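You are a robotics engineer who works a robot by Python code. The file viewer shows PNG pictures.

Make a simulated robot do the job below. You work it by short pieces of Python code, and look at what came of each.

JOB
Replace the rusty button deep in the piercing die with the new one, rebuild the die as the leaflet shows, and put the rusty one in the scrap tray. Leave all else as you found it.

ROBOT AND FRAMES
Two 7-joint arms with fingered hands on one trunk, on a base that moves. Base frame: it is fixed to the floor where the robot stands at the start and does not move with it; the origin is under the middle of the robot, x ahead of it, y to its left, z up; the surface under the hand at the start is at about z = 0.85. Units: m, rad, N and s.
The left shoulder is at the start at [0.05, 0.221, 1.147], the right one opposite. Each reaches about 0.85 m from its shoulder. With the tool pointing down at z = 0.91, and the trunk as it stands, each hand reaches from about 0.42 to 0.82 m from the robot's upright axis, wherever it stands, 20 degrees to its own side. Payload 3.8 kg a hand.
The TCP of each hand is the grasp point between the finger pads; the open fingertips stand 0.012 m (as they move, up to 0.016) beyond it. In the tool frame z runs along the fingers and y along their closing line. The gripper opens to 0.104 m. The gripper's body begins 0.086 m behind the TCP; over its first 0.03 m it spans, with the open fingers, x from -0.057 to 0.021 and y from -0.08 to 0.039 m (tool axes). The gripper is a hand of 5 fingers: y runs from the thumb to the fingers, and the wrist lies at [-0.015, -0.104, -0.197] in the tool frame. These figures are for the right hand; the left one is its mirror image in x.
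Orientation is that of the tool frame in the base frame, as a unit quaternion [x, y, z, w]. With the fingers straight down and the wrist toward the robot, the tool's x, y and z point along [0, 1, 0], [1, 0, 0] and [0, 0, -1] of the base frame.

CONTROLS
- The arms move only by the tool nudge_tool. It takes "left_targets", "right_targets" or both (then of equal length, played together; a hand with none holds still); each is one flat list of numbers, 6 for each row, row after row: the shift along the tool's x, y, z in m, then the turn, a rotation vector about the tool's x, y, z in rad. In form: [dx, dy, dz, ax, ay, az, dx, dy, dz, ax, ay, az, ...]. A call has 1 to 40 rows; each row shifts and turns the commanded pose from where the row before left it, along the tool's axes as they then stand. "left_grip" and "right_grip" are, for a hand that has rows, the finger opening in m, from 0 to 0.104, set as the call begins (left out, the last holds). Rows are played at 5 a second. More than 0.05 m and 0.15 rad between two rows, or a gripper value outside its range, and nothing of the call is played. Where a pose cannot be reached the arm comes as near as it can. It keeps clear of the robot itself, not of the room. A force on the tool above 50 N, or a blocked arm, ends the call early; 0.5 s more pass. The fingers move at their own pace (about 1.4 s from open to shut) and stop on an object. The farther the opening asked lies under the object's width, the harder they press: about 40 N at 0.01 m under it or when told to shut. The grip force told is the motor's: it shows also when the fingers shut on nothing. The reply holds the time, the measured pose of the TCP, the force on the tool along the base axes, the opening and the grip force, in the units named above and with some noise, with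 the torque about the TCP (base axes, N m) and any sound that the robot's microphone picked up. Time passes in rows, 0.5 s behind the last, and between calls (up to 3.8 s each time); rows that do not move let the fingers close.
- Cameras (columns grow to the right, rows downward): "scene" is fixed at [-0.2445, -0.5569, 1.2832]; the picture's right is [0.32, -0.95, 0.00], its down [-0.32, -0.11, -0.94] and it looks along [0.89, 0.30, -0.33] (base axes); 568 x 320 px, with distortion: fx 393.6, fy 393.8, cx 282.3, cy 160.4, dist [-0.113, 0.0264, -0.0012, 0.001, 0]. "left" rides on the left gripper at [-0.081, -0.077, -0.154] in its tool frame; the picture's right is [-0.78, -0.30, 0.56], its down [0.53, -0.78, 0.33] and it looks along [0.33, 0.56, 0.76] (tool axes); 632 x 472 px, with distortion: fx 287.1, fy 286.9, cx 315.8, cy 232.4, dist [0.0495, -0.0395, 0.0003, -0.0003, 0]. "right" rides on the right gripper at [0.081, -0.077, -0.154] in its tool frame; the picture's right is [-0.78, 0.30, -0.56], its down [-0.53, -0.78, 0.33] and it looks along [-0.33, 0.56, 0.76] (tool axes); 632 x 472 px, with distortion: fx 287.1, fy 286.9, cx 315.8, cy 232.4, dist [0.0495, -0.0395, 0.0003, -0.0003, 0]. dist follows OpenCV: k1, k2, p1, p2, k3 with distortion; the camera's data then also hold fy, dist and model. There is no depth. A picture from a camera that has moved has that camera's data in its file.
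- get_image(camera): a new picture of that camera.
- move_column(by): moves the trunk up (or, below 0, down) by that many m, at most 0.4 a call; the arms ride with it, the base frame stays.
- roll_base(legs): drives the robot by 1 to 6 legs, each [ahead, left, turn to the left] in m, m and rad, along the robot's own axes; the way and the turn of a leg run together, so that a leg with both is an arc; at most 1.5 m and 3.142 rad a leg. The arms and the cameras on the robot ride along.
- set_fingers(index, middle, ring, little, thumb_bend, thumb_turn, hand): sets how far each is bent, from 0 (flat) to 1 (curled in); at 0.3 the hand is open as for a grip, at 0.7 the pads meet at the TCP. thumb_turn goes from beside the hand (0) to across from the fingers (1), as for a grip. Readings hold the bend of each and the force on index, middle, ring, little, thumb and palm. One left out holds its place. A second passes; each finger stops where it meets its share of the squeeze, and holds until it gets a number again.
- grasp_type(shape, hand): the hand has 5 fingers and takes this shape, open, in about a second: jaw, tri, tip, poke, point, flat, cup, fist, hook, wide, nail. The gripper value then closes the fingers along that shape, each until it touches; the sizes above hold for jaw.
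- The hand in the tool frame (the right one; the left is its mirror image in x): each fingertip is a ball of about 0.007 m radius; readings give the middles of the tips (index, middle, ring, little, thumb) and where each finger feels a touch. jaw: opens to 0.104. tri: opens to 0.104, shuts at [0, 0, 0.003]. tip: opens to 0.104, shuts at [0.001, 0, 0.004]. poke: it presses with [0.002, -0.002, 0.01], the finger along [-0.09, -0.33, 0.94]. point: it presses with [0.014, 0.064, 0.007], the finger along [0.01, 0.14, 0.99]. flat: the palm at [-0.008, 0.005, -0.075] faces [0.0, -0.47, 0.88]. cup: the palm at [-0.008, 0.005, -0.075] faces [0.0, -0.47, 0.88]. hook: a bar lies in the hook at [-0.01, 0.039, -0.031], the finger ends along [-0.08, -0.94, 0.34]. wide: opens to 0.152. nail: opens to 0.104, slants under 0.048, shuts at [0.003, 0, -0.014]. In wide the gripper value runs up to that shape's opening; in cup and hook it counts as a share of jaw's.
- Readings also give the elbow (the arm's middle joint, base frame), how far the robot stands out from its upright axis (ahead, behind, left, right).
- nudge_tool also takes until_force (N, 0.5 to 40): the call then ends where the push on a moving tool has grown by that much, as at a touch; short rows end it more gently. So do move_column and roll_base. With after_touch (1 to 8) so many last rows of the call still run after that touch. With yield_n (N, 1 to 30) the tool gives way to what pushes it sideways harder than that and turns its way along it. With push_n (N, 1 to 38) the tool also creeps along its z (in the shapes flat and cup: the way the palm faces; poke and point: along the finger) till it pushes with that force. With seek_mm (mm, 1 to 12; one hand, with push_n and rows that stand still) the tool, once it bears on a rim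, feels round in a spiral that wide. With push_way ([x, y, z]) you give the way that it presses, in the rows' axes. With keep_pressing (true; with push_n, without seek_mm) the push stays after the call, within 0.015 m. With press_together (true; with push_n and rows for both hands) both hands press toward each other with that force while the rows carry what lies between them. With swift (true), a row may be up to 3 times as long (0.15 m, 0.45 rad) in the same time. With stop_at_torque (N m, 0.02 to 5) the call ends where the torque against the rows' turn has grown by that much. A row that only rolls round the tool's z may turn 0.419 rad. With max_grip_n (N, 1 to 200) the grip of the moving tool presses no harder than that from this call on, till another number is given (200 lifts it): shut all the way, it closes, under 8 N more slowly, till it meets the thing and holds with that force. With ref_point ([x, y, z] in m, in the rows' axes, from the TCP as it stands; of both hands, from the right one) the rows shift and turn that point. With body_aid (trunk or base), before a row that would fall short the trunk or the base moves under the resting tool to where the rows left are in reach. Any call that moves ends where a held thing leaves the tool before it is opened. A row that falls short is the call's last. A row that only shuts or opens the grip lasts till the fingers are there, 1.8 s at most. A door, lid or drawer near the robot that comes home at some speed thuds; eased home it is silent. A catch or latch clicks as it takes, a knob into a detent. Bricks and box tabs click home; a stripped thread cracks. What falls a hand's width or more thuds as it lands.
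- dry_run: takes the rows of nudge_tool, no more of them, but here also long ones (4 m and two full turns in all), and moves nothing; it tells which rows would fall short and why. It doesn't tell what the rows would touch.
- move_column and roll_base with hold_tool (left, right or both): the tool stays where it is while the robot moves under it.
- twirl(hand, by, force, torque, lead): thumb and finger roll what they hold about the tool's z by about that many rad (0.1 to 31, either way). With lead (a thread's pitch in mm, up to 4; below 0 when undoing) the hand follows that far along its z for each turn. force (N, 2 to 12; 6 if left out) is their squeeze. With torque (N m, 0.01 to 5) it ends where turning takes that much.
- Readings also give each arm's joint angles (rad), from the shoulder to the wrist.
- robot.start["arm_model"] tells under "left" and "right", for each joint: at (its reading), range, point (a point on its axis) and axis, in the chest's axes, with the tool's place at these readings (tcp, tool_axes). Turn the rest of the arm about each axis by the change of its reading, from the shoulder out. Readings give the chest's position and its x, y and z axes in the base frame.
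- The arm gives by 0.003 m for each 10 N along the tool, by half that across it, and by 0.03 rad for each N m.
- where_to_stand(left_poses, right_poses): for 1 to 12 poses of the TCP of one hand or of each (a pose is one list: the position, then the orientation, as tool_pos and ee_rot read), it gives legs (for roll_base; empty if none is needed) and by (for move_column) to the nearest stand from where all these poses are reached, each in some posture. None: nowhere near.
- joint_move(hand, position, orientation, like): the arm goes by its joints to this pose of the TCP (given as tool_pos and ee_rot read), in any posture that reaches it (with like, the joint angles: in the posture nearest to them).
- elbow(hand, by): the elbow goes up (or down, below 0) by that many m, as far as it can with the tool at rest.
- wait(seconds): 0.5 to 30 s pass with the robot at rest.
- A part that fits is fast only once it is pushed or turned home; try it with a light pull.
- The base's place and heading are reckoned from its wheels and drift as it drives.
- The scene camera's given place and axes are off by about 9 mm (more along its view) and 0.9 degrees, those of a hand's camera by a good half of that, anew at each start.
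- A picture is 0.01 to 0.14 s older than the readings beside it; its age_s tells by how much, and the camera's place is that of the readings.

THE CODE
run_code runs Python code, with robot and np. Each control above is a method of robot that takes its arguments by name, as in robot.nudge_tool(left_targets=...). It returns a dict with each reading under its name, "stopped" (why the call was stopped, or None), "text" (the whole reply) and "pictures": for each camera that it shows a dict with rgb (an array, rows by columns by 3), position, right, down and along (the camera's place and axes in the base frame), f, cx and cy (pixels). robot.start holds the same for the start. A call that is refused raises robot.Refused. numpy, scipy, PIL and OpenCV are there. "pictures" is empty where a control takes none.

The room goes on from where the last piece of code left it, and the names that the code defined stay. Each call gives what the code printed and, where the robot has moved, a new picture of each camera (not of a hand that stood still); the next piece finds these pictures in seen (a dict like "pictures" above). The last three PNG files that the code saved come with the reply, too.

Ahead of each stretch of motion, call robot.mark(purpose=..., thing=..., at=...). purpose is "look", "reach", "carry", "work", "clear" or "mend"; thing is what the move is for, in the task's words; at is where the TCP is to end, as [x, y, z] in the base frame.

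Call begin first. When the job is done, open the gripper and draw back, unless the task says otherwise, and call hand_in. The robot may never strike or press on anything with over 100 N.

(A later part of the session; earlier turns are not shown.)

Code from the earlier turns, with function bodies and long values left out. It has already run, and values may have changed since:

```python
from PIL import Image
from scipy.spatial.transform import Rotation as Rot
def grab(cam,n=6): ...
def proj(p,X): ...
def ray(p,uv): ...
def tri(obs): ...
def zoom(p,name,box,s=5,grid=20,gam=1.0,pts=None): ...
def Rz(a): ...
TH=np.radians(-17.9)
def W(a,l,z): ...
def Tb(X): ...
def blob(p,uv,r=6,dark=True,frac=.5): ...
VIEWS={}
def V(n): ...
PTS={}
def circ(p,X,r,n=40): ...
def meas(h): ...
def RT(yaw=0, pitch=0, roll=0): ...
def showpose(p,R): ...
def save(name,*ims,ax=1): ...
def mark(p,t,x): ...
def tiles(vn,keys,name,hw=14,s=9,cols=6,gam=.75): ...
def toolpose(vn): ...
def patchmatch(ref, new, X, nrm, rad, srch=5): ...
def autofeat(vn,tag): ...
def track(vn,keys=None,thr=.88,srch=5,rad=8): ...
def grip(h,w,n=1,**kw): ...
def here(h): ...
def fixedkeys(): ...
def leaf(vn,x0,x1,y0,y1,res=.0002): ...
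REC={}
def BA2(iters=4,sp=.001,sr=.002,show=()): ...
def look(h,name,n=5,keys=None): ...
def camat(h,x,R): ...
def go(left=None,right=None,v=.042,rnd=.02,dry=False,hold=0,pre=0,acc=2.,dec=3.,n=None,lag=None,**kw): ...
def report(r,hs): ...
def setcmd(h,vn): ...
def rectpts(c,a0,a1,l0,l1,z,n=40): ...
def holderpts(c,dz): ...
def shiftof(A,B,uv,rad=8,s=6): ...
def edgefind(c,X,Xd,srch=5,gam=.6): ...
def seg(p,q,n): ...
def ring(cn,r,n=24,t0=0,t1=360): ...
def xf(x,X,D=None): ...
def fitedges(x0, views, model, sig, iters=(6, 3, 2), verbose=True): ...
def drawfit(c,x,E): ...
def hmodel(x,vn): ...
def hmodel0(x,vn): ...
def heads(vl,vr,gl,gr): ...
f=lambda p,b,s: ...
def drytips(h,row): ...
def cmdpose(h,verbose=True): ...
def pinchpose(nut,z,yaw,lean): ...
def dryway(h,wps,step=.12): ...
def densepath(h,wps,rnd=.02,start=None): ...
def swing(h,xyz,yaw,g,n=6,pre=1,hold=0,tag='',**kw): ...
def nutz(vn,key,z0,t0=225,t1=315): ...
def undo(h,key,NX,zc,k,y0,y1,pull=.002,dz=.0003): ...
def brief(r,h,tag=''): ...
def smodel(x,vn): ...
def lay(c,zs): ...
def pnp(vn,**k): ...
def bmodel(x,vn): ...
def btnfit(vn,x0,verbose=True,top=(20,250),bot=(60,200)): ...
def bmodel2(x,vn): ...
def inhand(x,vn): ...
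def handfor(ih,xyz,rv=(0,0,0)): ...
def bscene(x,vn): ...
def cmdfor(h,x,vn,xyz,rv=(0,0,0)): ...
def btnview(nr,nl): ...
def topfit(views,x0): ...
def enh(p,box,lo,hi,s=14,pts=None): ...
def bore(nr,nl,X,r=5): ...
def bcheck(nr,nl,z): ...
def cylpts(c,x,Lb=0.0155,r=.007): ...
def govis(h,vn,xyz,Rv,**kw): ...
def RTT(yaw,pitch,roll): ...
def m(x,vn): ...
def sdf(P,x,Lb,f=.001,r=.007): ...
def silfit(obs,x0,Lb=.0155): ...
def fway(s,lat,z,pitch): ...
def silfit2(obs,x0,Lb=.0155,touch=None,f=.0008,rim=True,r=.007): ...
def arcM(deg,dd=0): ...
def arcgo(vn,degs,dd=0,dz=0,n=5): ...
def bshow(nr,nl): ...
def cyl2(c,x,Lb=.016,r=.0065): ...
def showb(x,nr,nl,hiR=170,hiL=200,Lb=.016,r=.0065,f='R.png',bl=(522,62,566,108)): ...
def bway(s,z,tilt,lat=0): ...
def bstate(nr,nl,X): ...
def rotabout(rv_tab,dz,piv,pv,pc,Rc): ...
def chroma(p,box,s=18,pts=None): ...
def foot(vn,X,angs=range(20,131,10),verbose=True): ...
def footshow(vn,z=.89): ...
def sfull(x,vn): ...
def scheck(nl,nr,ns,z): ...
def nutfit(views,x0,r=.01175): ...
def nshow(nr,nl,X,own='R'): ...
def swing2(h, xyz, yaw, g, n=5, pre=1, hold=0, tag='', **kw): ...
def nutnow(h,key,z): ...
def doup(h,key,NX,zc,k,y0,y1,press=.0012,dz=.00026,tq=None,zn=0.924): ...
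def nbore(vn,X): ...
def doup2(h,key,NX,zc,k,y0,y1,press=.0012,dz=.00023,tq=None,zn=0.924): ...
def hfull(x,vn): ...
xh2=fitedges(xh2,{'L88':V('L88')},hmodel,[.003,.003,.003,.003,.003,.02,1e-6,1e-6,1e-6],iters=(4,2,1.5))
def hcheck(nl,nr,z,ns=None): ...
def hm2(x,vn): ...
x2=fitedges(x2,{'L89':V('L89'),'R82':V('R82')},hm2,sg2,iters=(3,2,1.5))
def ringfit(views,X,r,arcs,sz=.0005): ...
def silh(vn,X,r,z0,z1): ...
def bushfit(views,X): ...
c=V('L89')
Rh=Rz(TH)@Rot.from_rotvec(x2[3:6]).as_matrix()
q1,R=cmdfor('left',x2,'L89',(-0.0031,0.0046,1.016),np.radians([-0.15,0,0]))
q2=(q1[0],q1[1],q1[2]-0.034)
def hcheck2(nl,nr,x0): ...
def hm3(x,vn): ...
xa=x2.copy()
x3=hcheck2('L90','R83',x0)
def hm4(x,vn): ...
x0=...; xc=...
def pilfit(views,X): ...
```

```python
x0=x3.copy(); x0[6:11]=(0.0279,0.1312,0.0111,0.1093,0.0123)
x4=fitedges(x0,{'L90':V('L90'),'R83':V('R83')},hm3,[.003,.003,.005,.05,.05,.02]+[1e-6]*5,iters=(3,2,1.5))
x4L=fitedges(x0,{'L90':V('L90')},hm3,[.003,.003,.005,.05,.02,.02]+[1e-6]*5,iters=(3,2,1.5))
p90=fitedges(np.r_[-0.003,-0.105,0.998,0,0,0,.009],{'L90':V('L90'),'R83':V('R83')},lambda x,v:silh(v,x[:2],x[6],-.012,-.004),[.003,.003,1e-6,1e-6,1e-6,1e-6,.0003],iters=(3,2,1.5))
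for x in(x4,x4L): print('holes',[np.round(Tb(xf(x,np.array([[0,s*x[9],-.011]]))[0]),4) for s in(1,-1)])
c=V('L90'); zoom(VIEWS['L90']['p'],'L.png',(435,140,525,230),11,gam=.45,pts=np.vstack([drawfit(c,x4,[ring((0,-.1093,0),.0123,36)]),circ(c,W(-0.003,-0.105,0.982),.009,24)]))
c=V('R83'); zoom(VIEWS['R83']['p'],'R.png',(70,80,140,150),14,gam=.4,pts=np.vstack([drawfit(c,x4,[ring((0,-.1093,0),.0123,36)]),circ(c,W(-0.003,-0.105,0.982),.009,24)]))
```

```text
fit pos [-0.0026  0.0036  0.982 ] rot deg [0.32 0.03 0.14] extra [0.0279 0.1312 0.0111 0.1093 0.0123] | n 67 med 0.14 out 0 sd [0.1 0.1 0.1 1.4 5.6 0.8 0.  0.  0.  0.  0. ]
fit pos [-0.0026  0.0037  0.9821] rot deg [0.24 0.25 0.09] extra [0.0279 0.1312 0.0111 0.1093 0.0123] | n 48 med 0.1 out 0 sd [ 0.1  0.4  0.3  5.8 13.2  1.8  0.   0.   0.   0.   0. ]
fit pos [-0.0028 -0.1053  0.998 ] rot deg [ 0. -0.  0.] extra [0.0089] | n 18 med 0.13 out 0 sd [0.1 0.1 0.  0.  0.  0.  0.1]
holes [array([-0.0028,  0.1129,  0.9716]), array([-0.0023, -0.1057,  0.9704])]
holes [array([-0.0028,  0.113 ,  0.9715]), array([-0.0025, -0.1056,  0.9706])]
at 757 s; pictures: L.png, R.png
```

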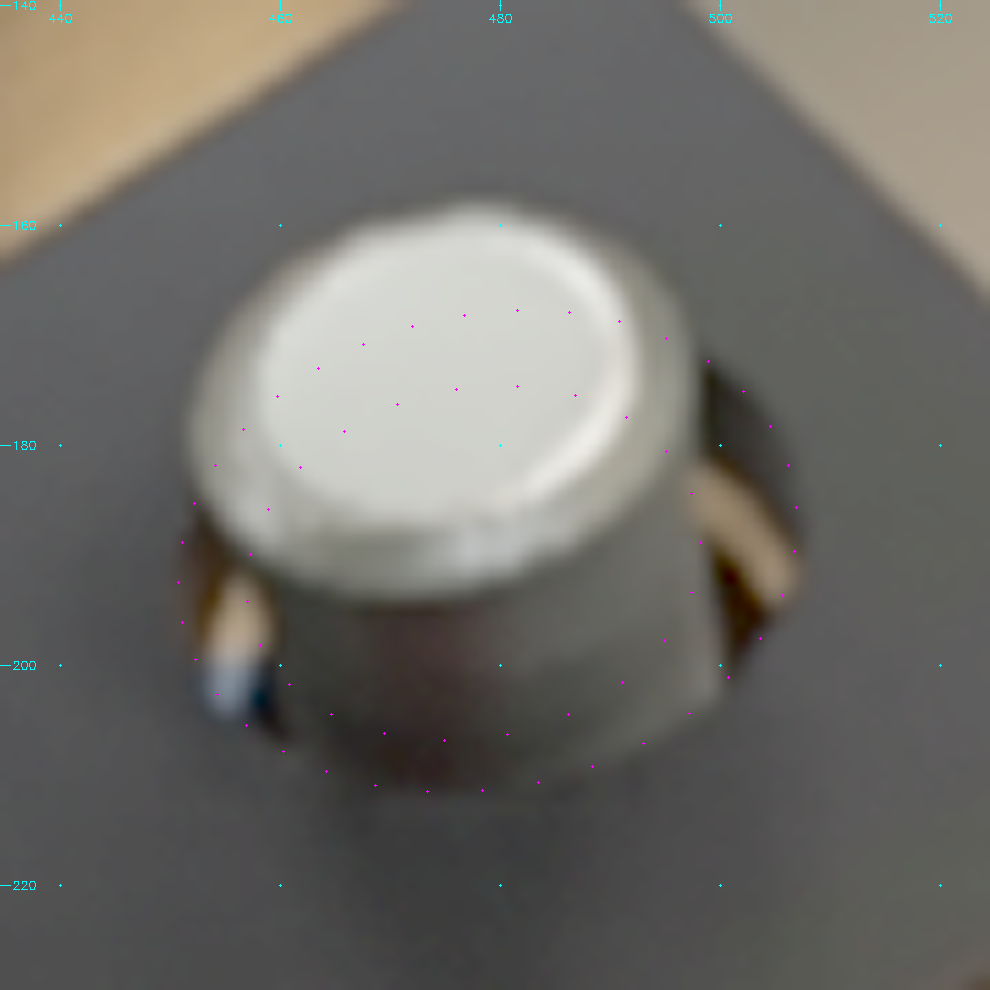

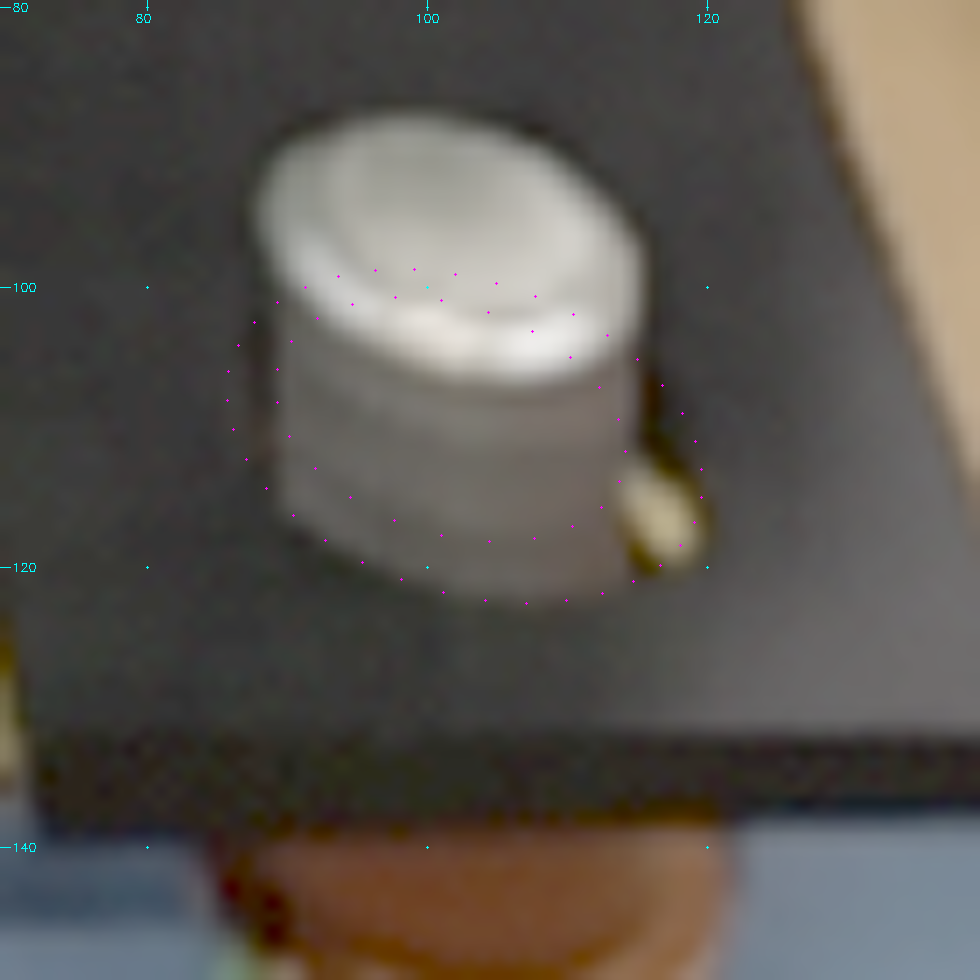

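```python
q1,R=cmdfor('left',x4,'L90',(-0.0029,0.0043,0.980),np.radians([-0.05,0,0.03]))
q2=(q1[0],q1[1],q1[2]-0.021)
r=go(left=[(q1,R),(q2,R)],v=.003,rnd=.0005,hold=1,until_force=4)
x0=x4.copy(); x0[:6]=(-0.0029,0.0043,Tb(meas('left')[0])[2]+0.003,0,0,0)
x5=hcheck2('L91','R84',x0)
```

```text
t 759.7 stopped: None
   left_touch : [[-0.0093, 0.0264, 0.0034], [0.0088, 0.0271, 0.0042], None, None, [0.0, -0.0286, 0.0023]]
  left [-0.0048  0.005   0.9576] roll -2.2 pitch -0.5 yaw 0.2 | meas-cmd mm [-2.2 -0.2  1.2] elbow [-0.18  0.34  1.21]
     F [  0.7  -0.6 -13.8] T [ 0.03 -0.    0.01] w 0.0392 g 35.5 ff [16.7, 17.4, 0.0, 0.0, 34.3, 0.0]
L91 n 20 rms 0.14 dv [-0.1  0.5  0.9  0.3  1.  -0.6] tool [-0.0028  0.0046  0.9576] roll -2.3 pitch -0.5 yaw 0.2
R84 n 40 rms 0.37 dv [-0.8 -2.1  0.7  0.7  0.8 -0.8] tool [ 0.0627 -0.3148  1.0858] roll 0.4 pitch -0.3 yaw 41.7
fit pos [-0.0033  0.0054  0.9579] rot deg [ 0.28 -2.29  0.21] extra [0.0279 0.1312 0.0111 0.1093 0.0123] | n 73 med 0.11 out 0 sd [0.1 0.3 0.2 1.9 9.4 0.7 0.  0.  0.  0.  0. ]
in hand [ 0.0007 -0.0004 -0.0003]
at 760 s; pictures: scene, left, L.png, R.png
```

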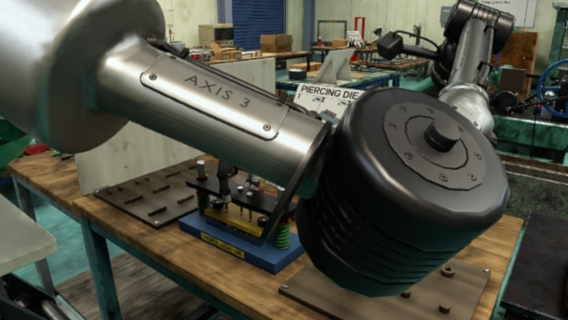

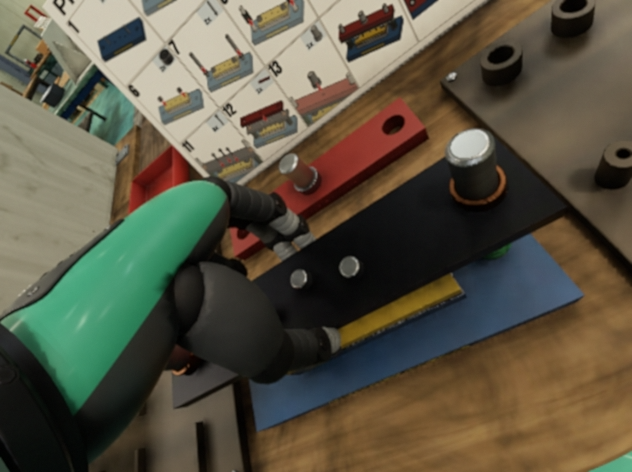

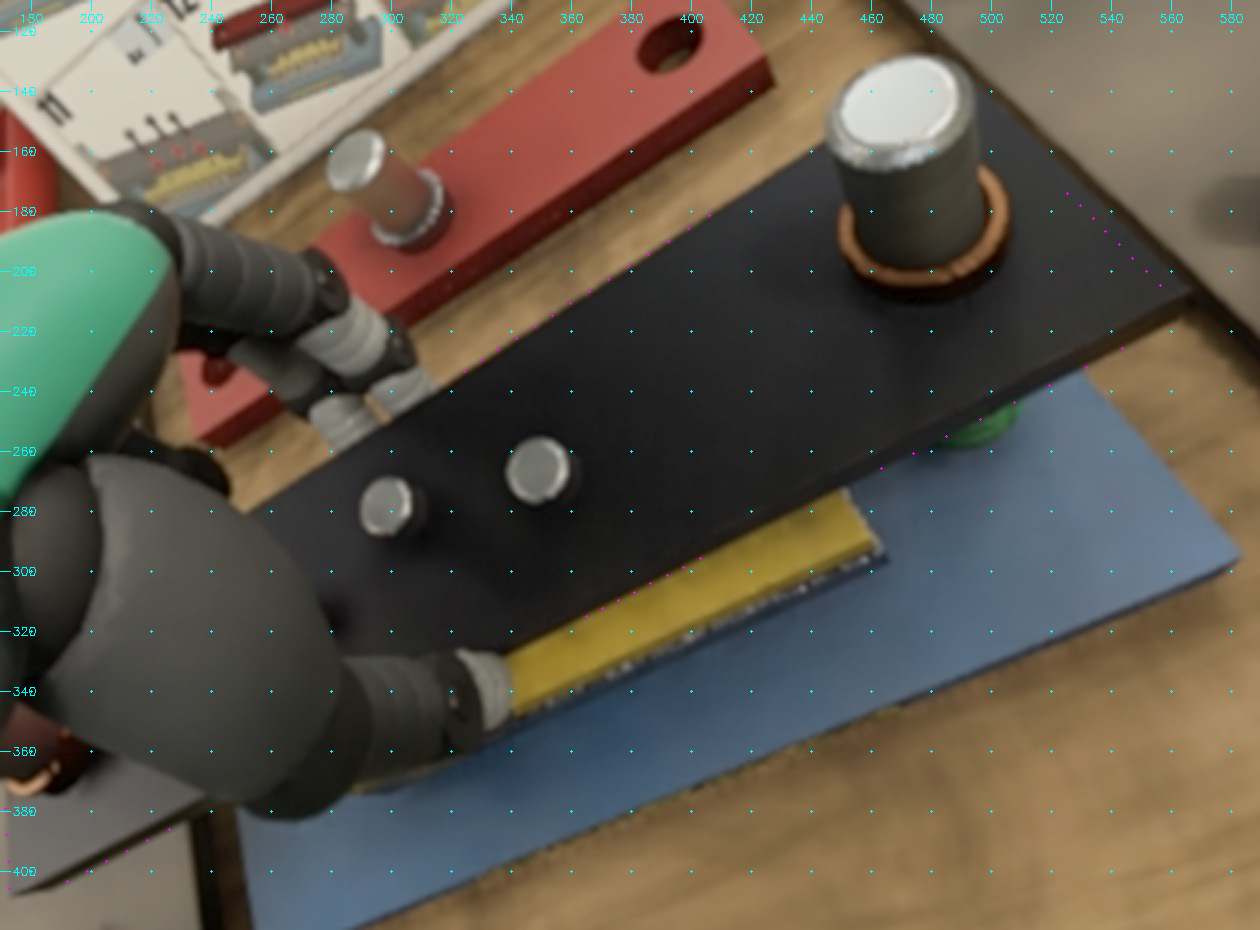

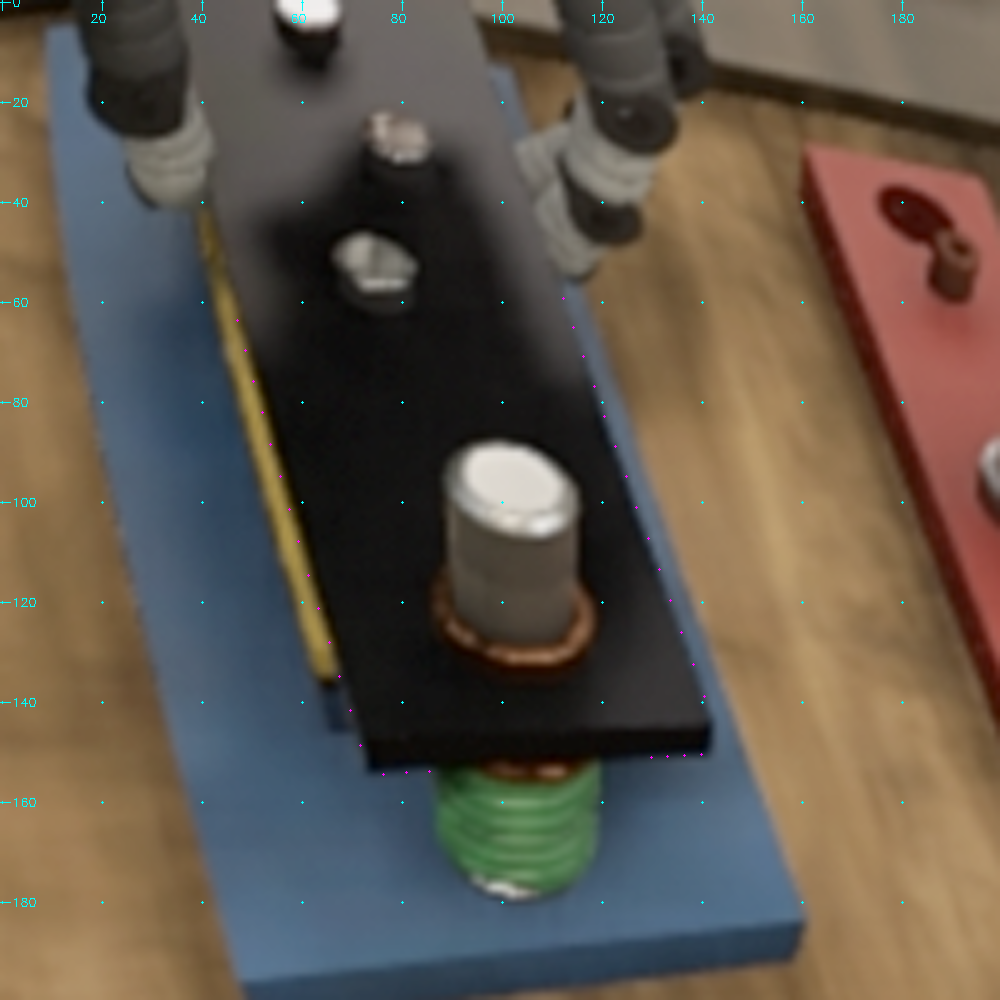

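```python
pS=grab('scene',25); VIEWS['S20']=dict(p=pS,cam='scene',pre=False,obs={}); c=V('S20')
ih=inhand(x4,'L90'); pv,Rv=toolpose('L91'); Pc=pv+Rv@ih[0]; Rh=Rv@ih[1]
x5=np.r_[Tb(Pc),Rot.from_matrix(Rz(-TH)@Rh).as_rotvec(),x4[6:]]; print(np.round(x5[:3],4),np.round(np.degrees(x5[3:6]),2))
pts=[]
for a,l in((-.005,.0333),(.005,0),(-.005,-.0333)):
    T=xf(x5,np.array([[a,l,-z] for z in (.02,.03,.04,.0463)])); print('tip',np.round(Tb(T[-1]),4)); pts.append(proj(c,T)); pts.append(circ(c,W(-0.003+a,0.0047+l,0.9063),.003,10))
zoom(pS,'S.png',(200,185,275,245),16,gam=.8,pts=np.vstack(pts))
zoom(pS,'L.png',(200,185,275,245),16,gam=.8)
```

```text
[-0.0035  0.004   0.9594] [-0.1 -0.2  0.1]
tip [-0.0084  0.0373  0.913 ]
tip [0.0017 0.004  0.9131]
tip [-0.0083 -0.0293  0.9132]
at 760 s; pictures: S.png, L.png
```

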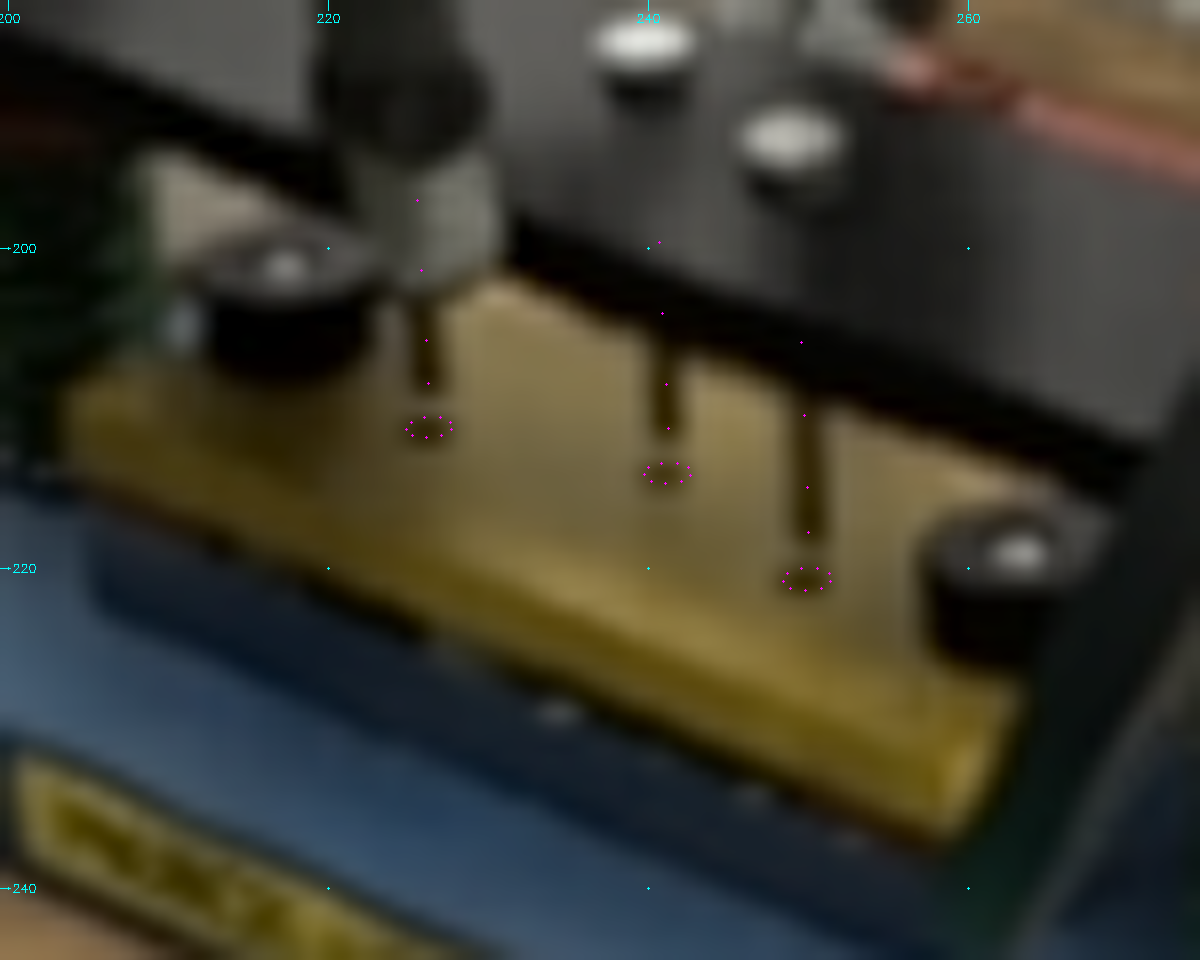

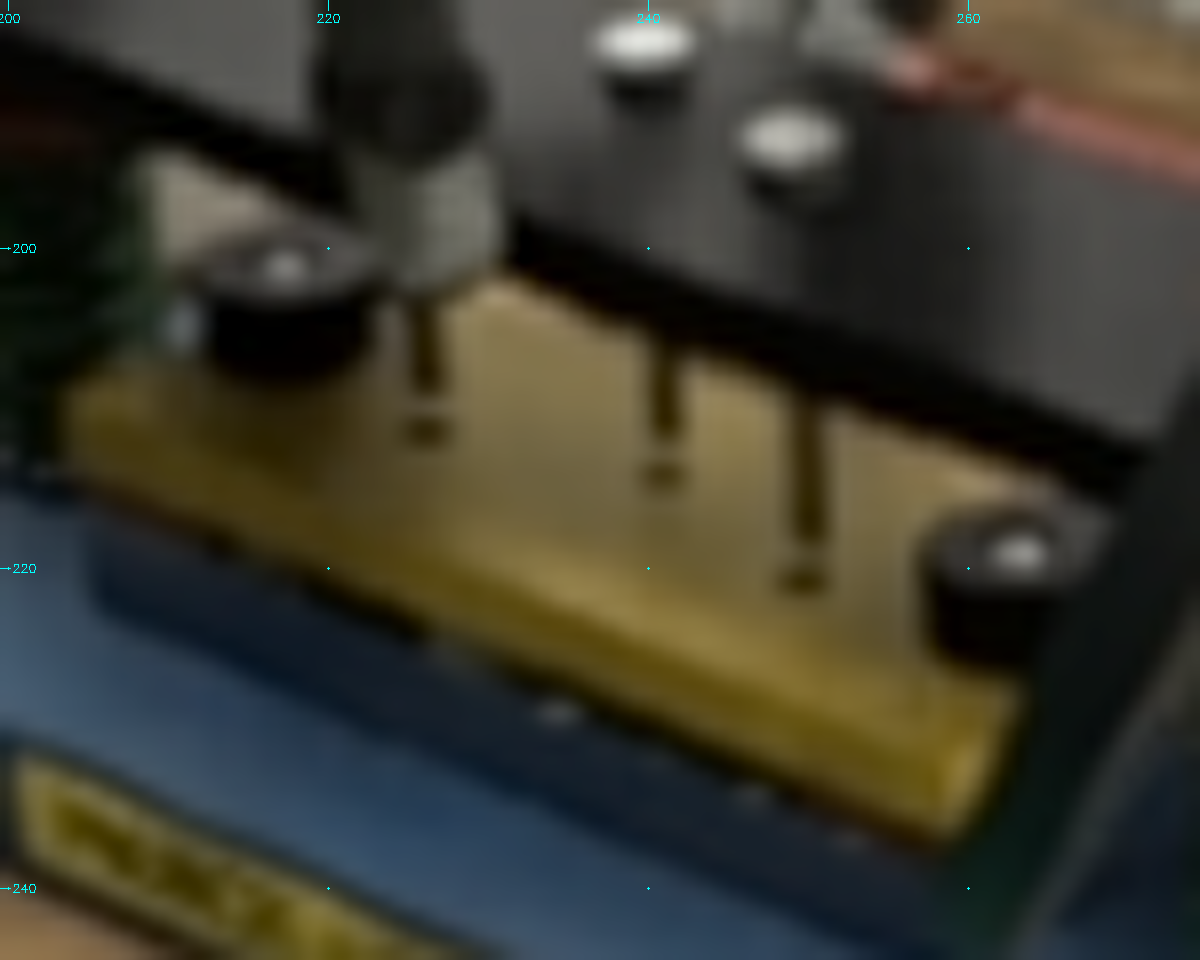

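```python
q=np.array(here('left'))
r=go(left=[(tuple(q+[0.0003,0.0005,-0.002]),None),(tuple(q+[0.0003,0.0005,-0.0165]),None)],v=.0025,rnd=.0005,hold=1,until_force=9)
pL=look('left','L92',8); pR=look('right','R85',8); pS=grab('scene',20); VIEWS['S21']=dict(p=pS,cam='scene',pre=False,obs={})
def headz(nl,nr,z=0.9537):
    for a,l in((-.008,.038),(.002,.0047),(-.008,-.0286)):
        o=[]
        for vn in(nl,nr):
            c=V(vn); u=proj(c,W(a,l,z)[None])[0]; rr=int(.0085*c['f']/np.linalg.norm(c['position']-W(a,l,z)))+1
            for i in range(2): u=blob(VIEWS[vn]['p'],u,rr,False)
            o.append((c,u))
        P,e=tri(o); print('head',np.round(Tb(P),4),e)
headz('L92','R85')
zoom(pS,'S.png',(195,175,280,250),13,gam=.8)
zoom(pR,'R.png',(20,0,180,170),6,gam=.7,pts=np.vstack([circ(V('R85'),W(a,l,.9537),.0055,16) for a,l in((-.008,.038),(.002,.0047),(-.008,-.0286))]))
```

```text
t 762.3 stopped: None
   left_touch : [[-0.0087, 0.0269, 0.004], [0.009, 0.0277, 0.0037], None, None, [-0.0005, -0.0295, 0.003]]
  left [-0.0034  0.0051  0.9427] roll -2.3 pitch -0.5 yaw 0.1 | meas-cmd mm [-1.2 -0.6  2.8] elbow [-0.18  0.34  1.2 ]
     F [ 0.8 -1.  -5.8] T [ 0.01  0.09 -0.01] w 0.0393 g 36.0 ff [17.3, 18.0, 0.0, 0.1, 34.5, 0.1]
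L92 n 20 rms 0.18 dv [-0.6 -0.2 -0.7 -0.4 -0.8 -0.1] tool [-0.0028  0.0047  0.9441] roll -2.3 pitch -0.6 yaw 0.2
R85 n 40 rms 0.37 dv [-0.6 -1.8  0.  -0.8  0.9  0.9] tool [ 0.0621 -0.315   1.0858] roll 0.4 pitch -0.3 yaw 41.7
head [-0.0064  0.0399  0.9546] [array([2.8, 1.1]), array([ 0.9, -1.6])]
head [0.0041 0.0067 0.9504] [array([-0.6, -0.3]), array([-0.3,  0.3])]
head [-0.0079 -0.0287  0.953 ] [array([-0., -0.]), array([-0.,  0.])]
at 762 s; pictures: scene, left, S.png, R.png
```

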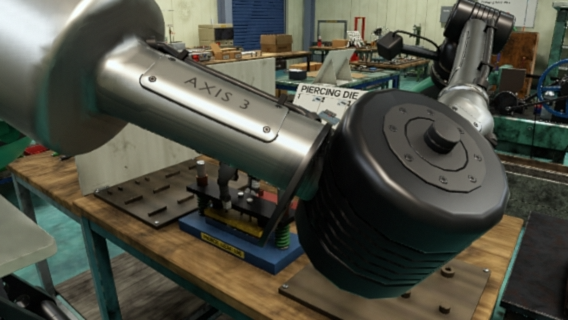

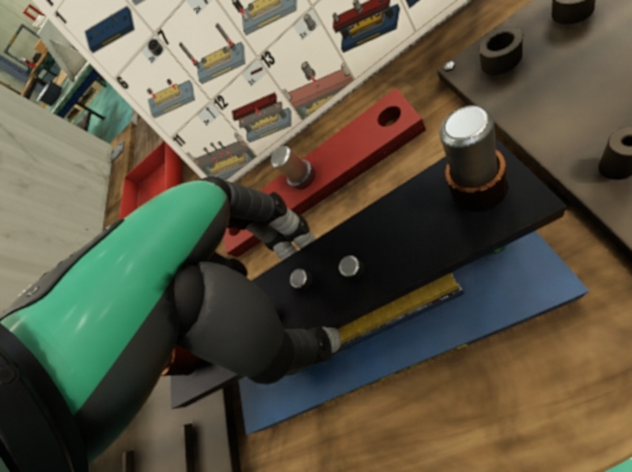

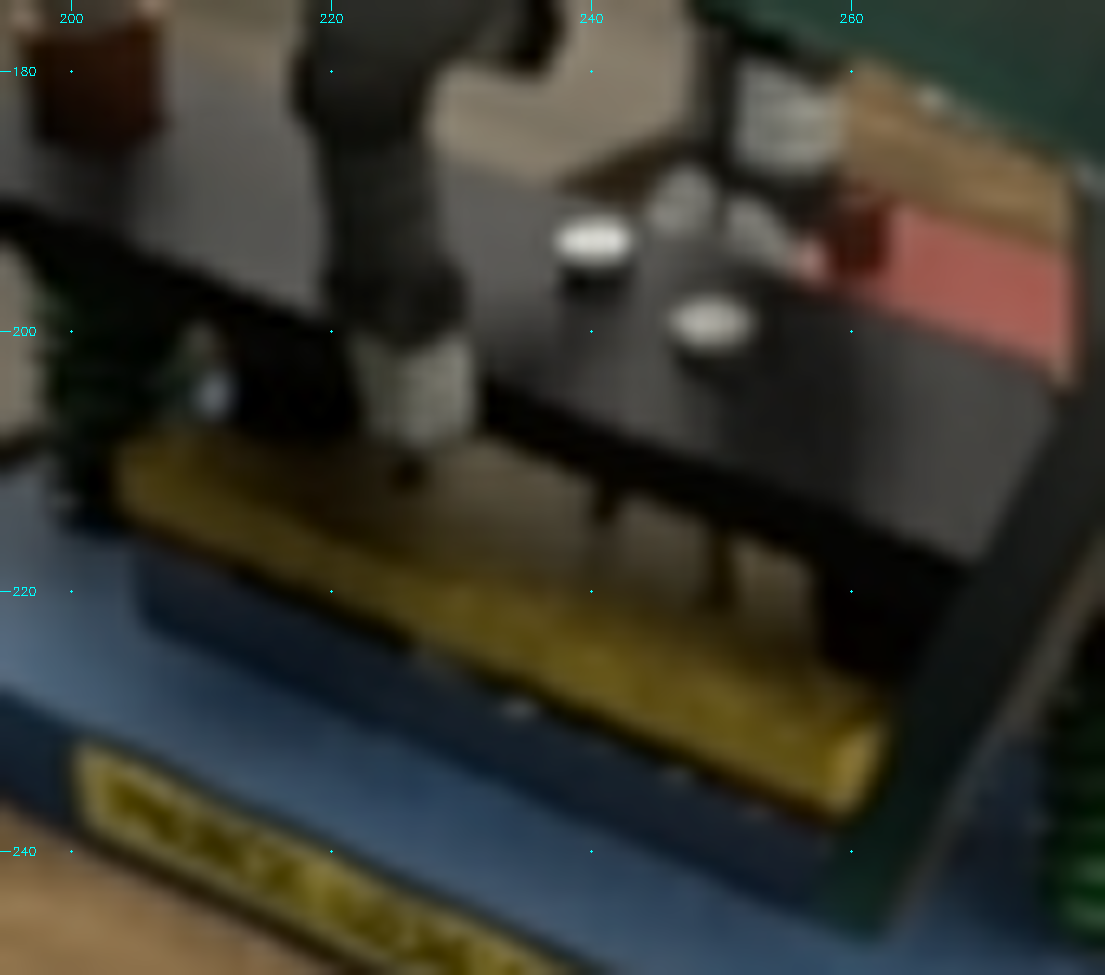

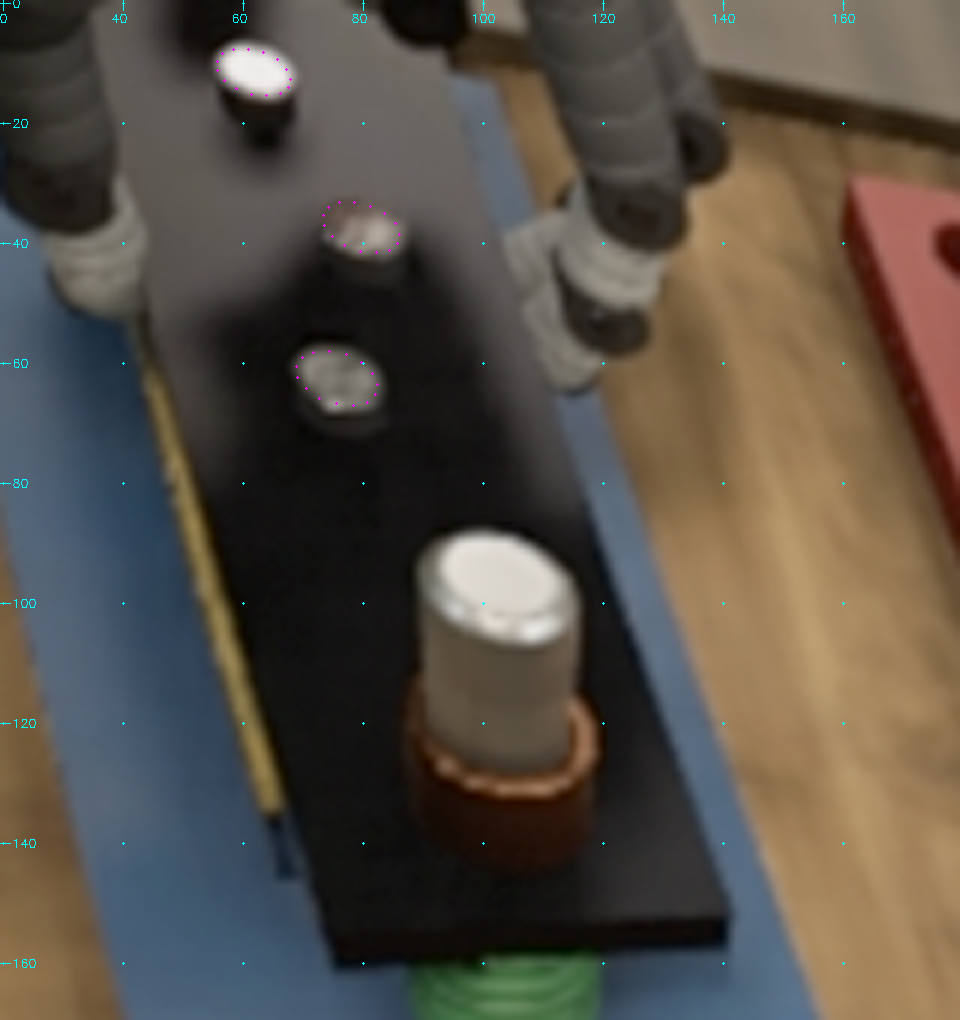

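```python
ims=[]
for vn in('R85','R61','L77','L76'):
    c=V(vn); X=W(0.161,0.087,0.885); u=proj(c,X[None])[0].astype(int); u=np.maximum(u,22)
    ims.append(enh(VIEWS[vn]['p'],(u[0]-20,u[1]-20,u[0]+20,u[1]+20),0,160,15,np.vstack([circ(c,X,.0065,16),circ(c,X-[0,0,.0155],.0065,16)])))
Image.fromarray(np.vstack([np.hstack(ims[:2]),np.hstack(ims[2:])])).save('R.png')
for k in('red_pick','red_drop'):
    print(k,{a:(showpose(*b) if isinstance(b,tuple) and len(b)==2 and np.shape(b[1])==(3,3) else b) for a,b in REC[k].items()})
print({k:np.round(Tb(v),4) for k,v in PTS.items() if Tb(v)[0]>0.1 and -0.15<Tb(v)[1]<0.4 and not k[1:].isdigit()})
```

```text
red_pick {'vis': '[-0.0015  0.0046  0.994 ] roll 0.1 pitch -0.2 yaw -0.1', 'vis_up': '[-0.001   0.0046  1.0289] roll 0.0 pitch -0.2 yaw -0.1', 'cmd_up': '[-0.0019  0.005   1.029 ] roll -0.0 pitch -0.0 yaw -0.0', 'meas_up': '[-0.002   0.0033  1.0283] roll 0.1 pitch -0.2 yaw -0.1'}
red_drop {'vis': '[0.1592 0.0048 0.8989] roll 0.1 pitch -0.0 yaw -0.1', 'meas': '[0.1589 0.0037 0.8992] roll 0.0 pitch 0.2 yaw -0.1'}
{'lbF': array([0.2466, 0.1828, 0.8645]), 'leafBL': array([0.2536, 0.1533, 0.8546])}
at 762 s; pictures: R.png
```

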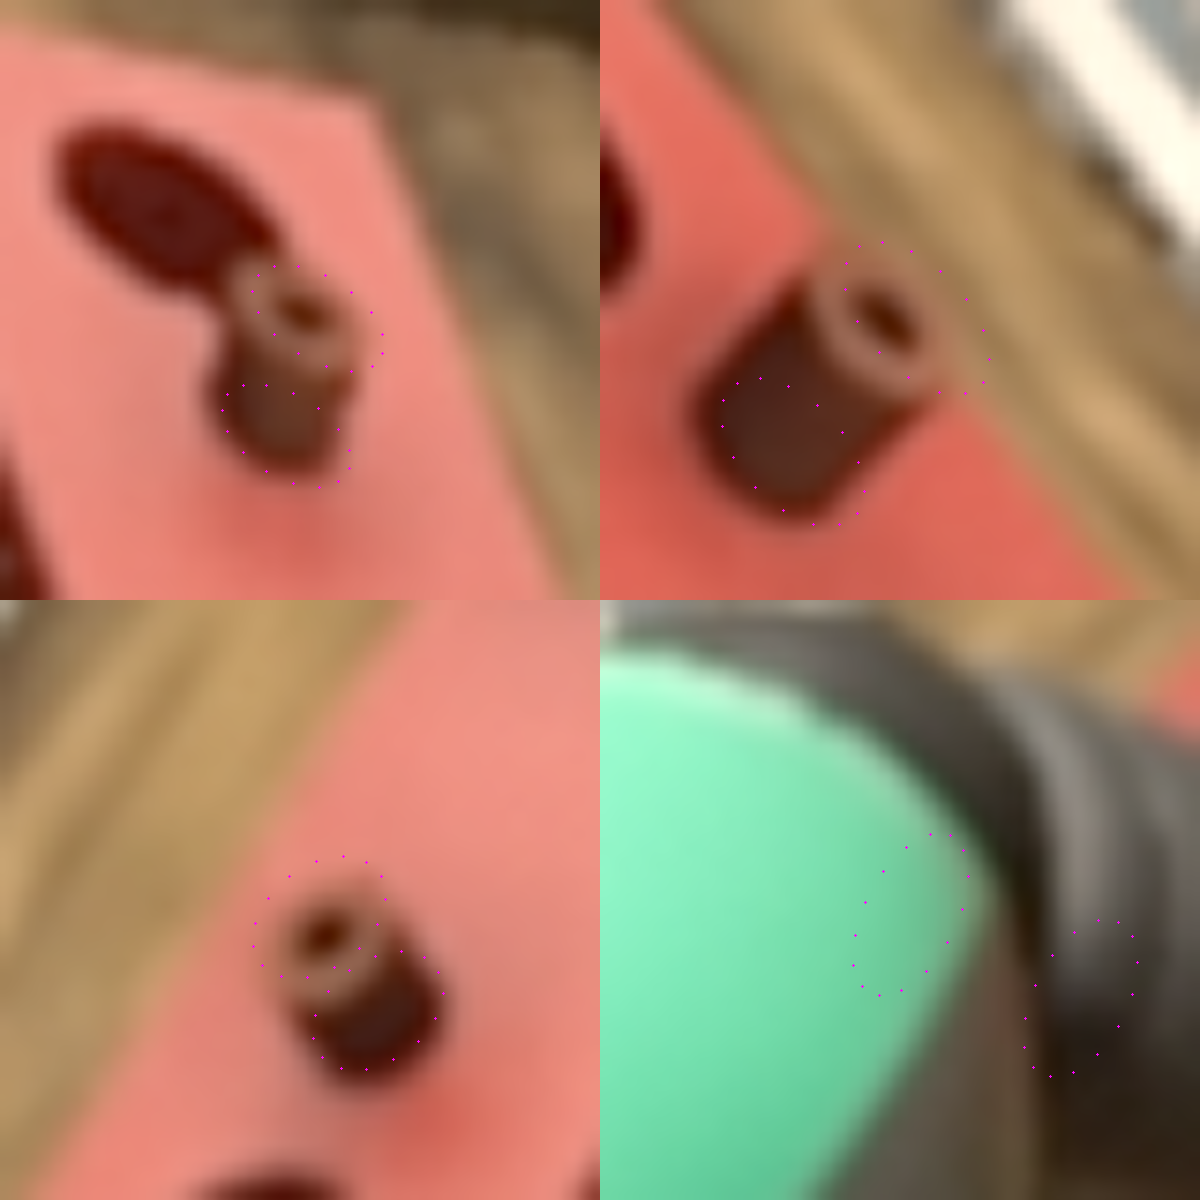

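```python
o=[]
for vn,px in(('R85',(300,312)),('R61',(285,315)),('L77',(325,335))):
    c=V(vn); u=proj(c,W(0.161,0.087,0.885)[None])[0].astype(int); o.append((c,u-20+np.array(px)/15-.5))
P,e=tri(o); RB=Tb(P); print(RB,e)
mark('clear','punch holder',(-0.003,0.005,0.99))
r=go(left=[((-0.003,0.0052,0.985),RT(0))],n=3,pre=3,left_grip=0.068)
pL=look('left','L93',8); pR=look('right','R86',8); headz('L93','R86')
LW=[((0.0,0.005,1.0),RT(0)),((0.10,0.02,1.01),RT(0)),((RB[0]-0.001,RB[1],0.99),RT(0)),((RB[0]-0.001,RB[1],0.91),RT(0))]
go(left=LW,rnd=.03,dry=True)
zoom(pL,'L.png',(220,150,580,420),3,gam=.7)
```

```text
[0.1596 0.0884 0.8842] [array([-0., -0.]), array([0.3, 0.1]), array([0. , 0.2])]
t 766.6 stopped: None
  left [-0.0045  0.0032  0.984 ] roll -0.1 pitch -0.1 yaw 0.2 | meas-cmd mm [-1.5 -2.  -1. ] elbow [-0.17  0.34  1.22]
     F [-0.5  0.  -0.1] T [ 0.02 -0.    0.01] w 0.0663 g 0.1 ff [0.0, 0.0, 0.0, 0.1, 0.0, 0.0]
L93 n 26 rms 0.21 dv [-0.6 -0.7 -0.6  0.  -0.7  0.6] tool [-0.0035  0.0038  0.9853] roll -0.0 pitch -0.1 yaw 0.3
R86 n 40 rms 0.40 dv [-0.5 -2.1 -0.  -1.2  1.   0.9] tool [ 0.0617 -0.3147  1.0863] roll 0.3 pitch -0.3 yaw 41.7
head [-0.0082  0.0392  0.9534] [array([-0.4, -0.3]), array([-0.3,  0.2])]
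head [0.0016 0.0057 0.9538] [array([-0.6, -0.5]), array([-0.4,  0.3])]
head [-0.0087 -0.0281  0.9544] [array([-0.5, -0.5]), array([-0.4,  0.2])]
{'left': 10} every row is in reach
left fingertips at the last pose, as now bent (base frame): [[0.622, -0.222, 0.906], [0.627, -0.206, 0.906], [0.586, -0.175, 0.966], [0.588, -0.164, 0.972], [0.545, -0.188, 0.907]]
at 767 s; pictures: scene, left, L.png
```

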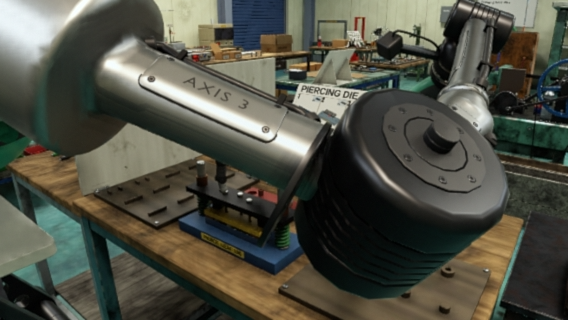

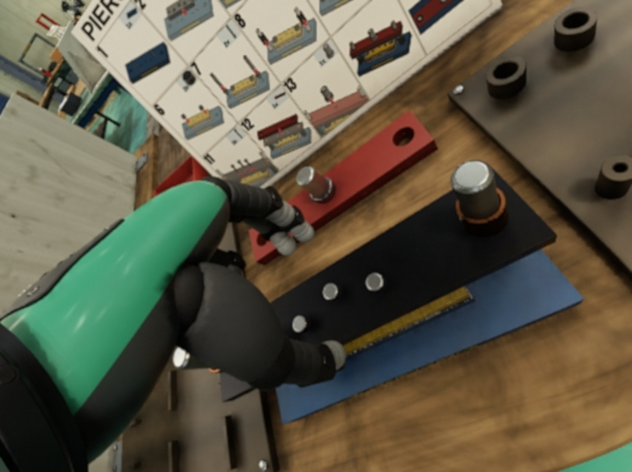

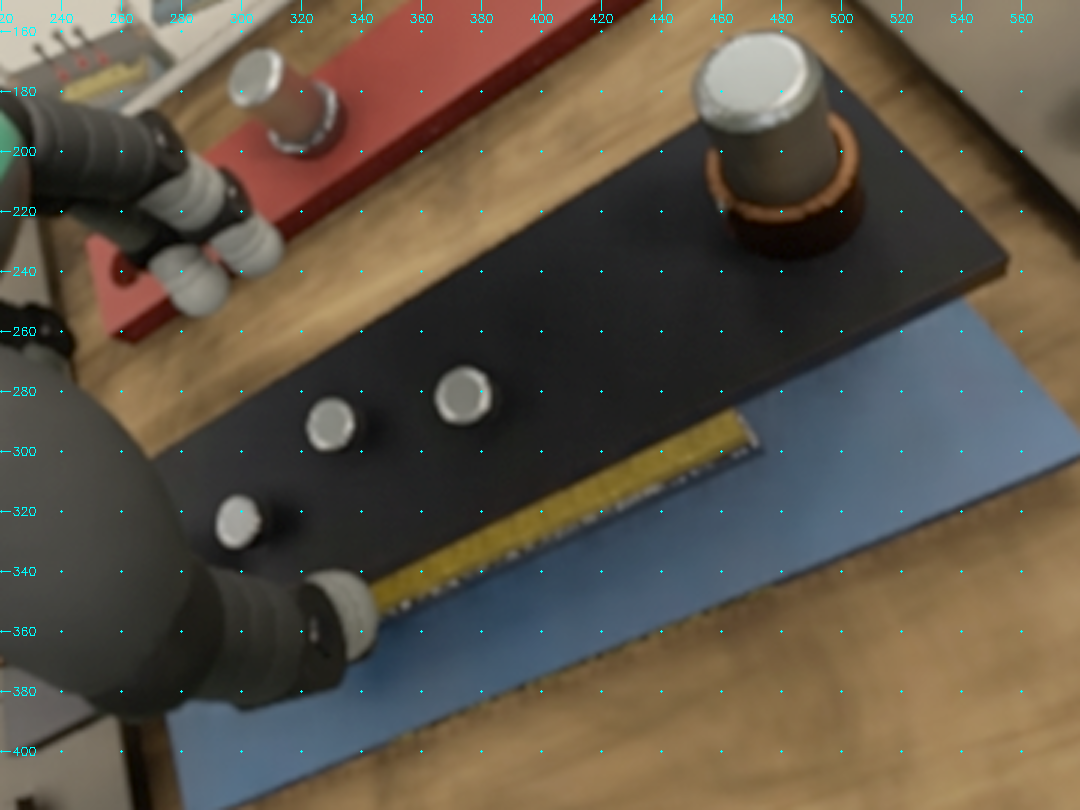

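```python
mark('reach','rusty button',(RB[0]-0.001,RB[1],0.884))
r=go(left=LW,rnd=.03,hold=1,left_grip=0.028)
pL=look('left','L94',6); pR=look('right','R87',4)
c=V('L94'); X=W(*RB); u=proj(c,X[None])[0].astype(int)
Image.fromarray(enh(pL,(u[0]-45,u[1]-45,u[0]+45,u[1]+45),0,200,10,np.vstack([circ(c,X,.0065,16),circ(c,X-[0,0,.0155],.0065,16)]))).save('L.png')
P=nbore('L94',RB); pv,Rv=toolpose('L94'); print((W(*P)-pv)@Rv)
```

```text
t 769.0 stopped: None
  left [0.1584 0.0893 0.9089] roll -0.1 pitch -0.1 yaw 0.2 | meas-cmd mm [-0.2  0.9 -1.1] elbow [-0.18  0.32  1.2 ]
     F [0.4 0.1 1. ] T [ 0.01  0.   -0.02] w 0.0283 g 0.1 ff [0.0, 0.0, 0.0, 0.1, 0.0, 0.0]
L94 n 16 rms 0.56 dv [-0.9  0.4  0.5  1.1  1.3 -0.1] tool [0.1589 0.0883 0.9092] roll -0.0 pitch -0.2 yaw 0.1
R87 n 39 rms 0.40 dv [-0.5 -1.6  0.  -0.3  0.7  0.9] tool [ 0.0616 -0.3149  1.0864] roll 0.3 pitch -0.2 yaw 41.7
L94 bore [328.1 292.7] [0.16   0.0883 0.8842]
[-0.      0.0012  0.0251]
at 769 s; pictures: scene, left, L.png
```

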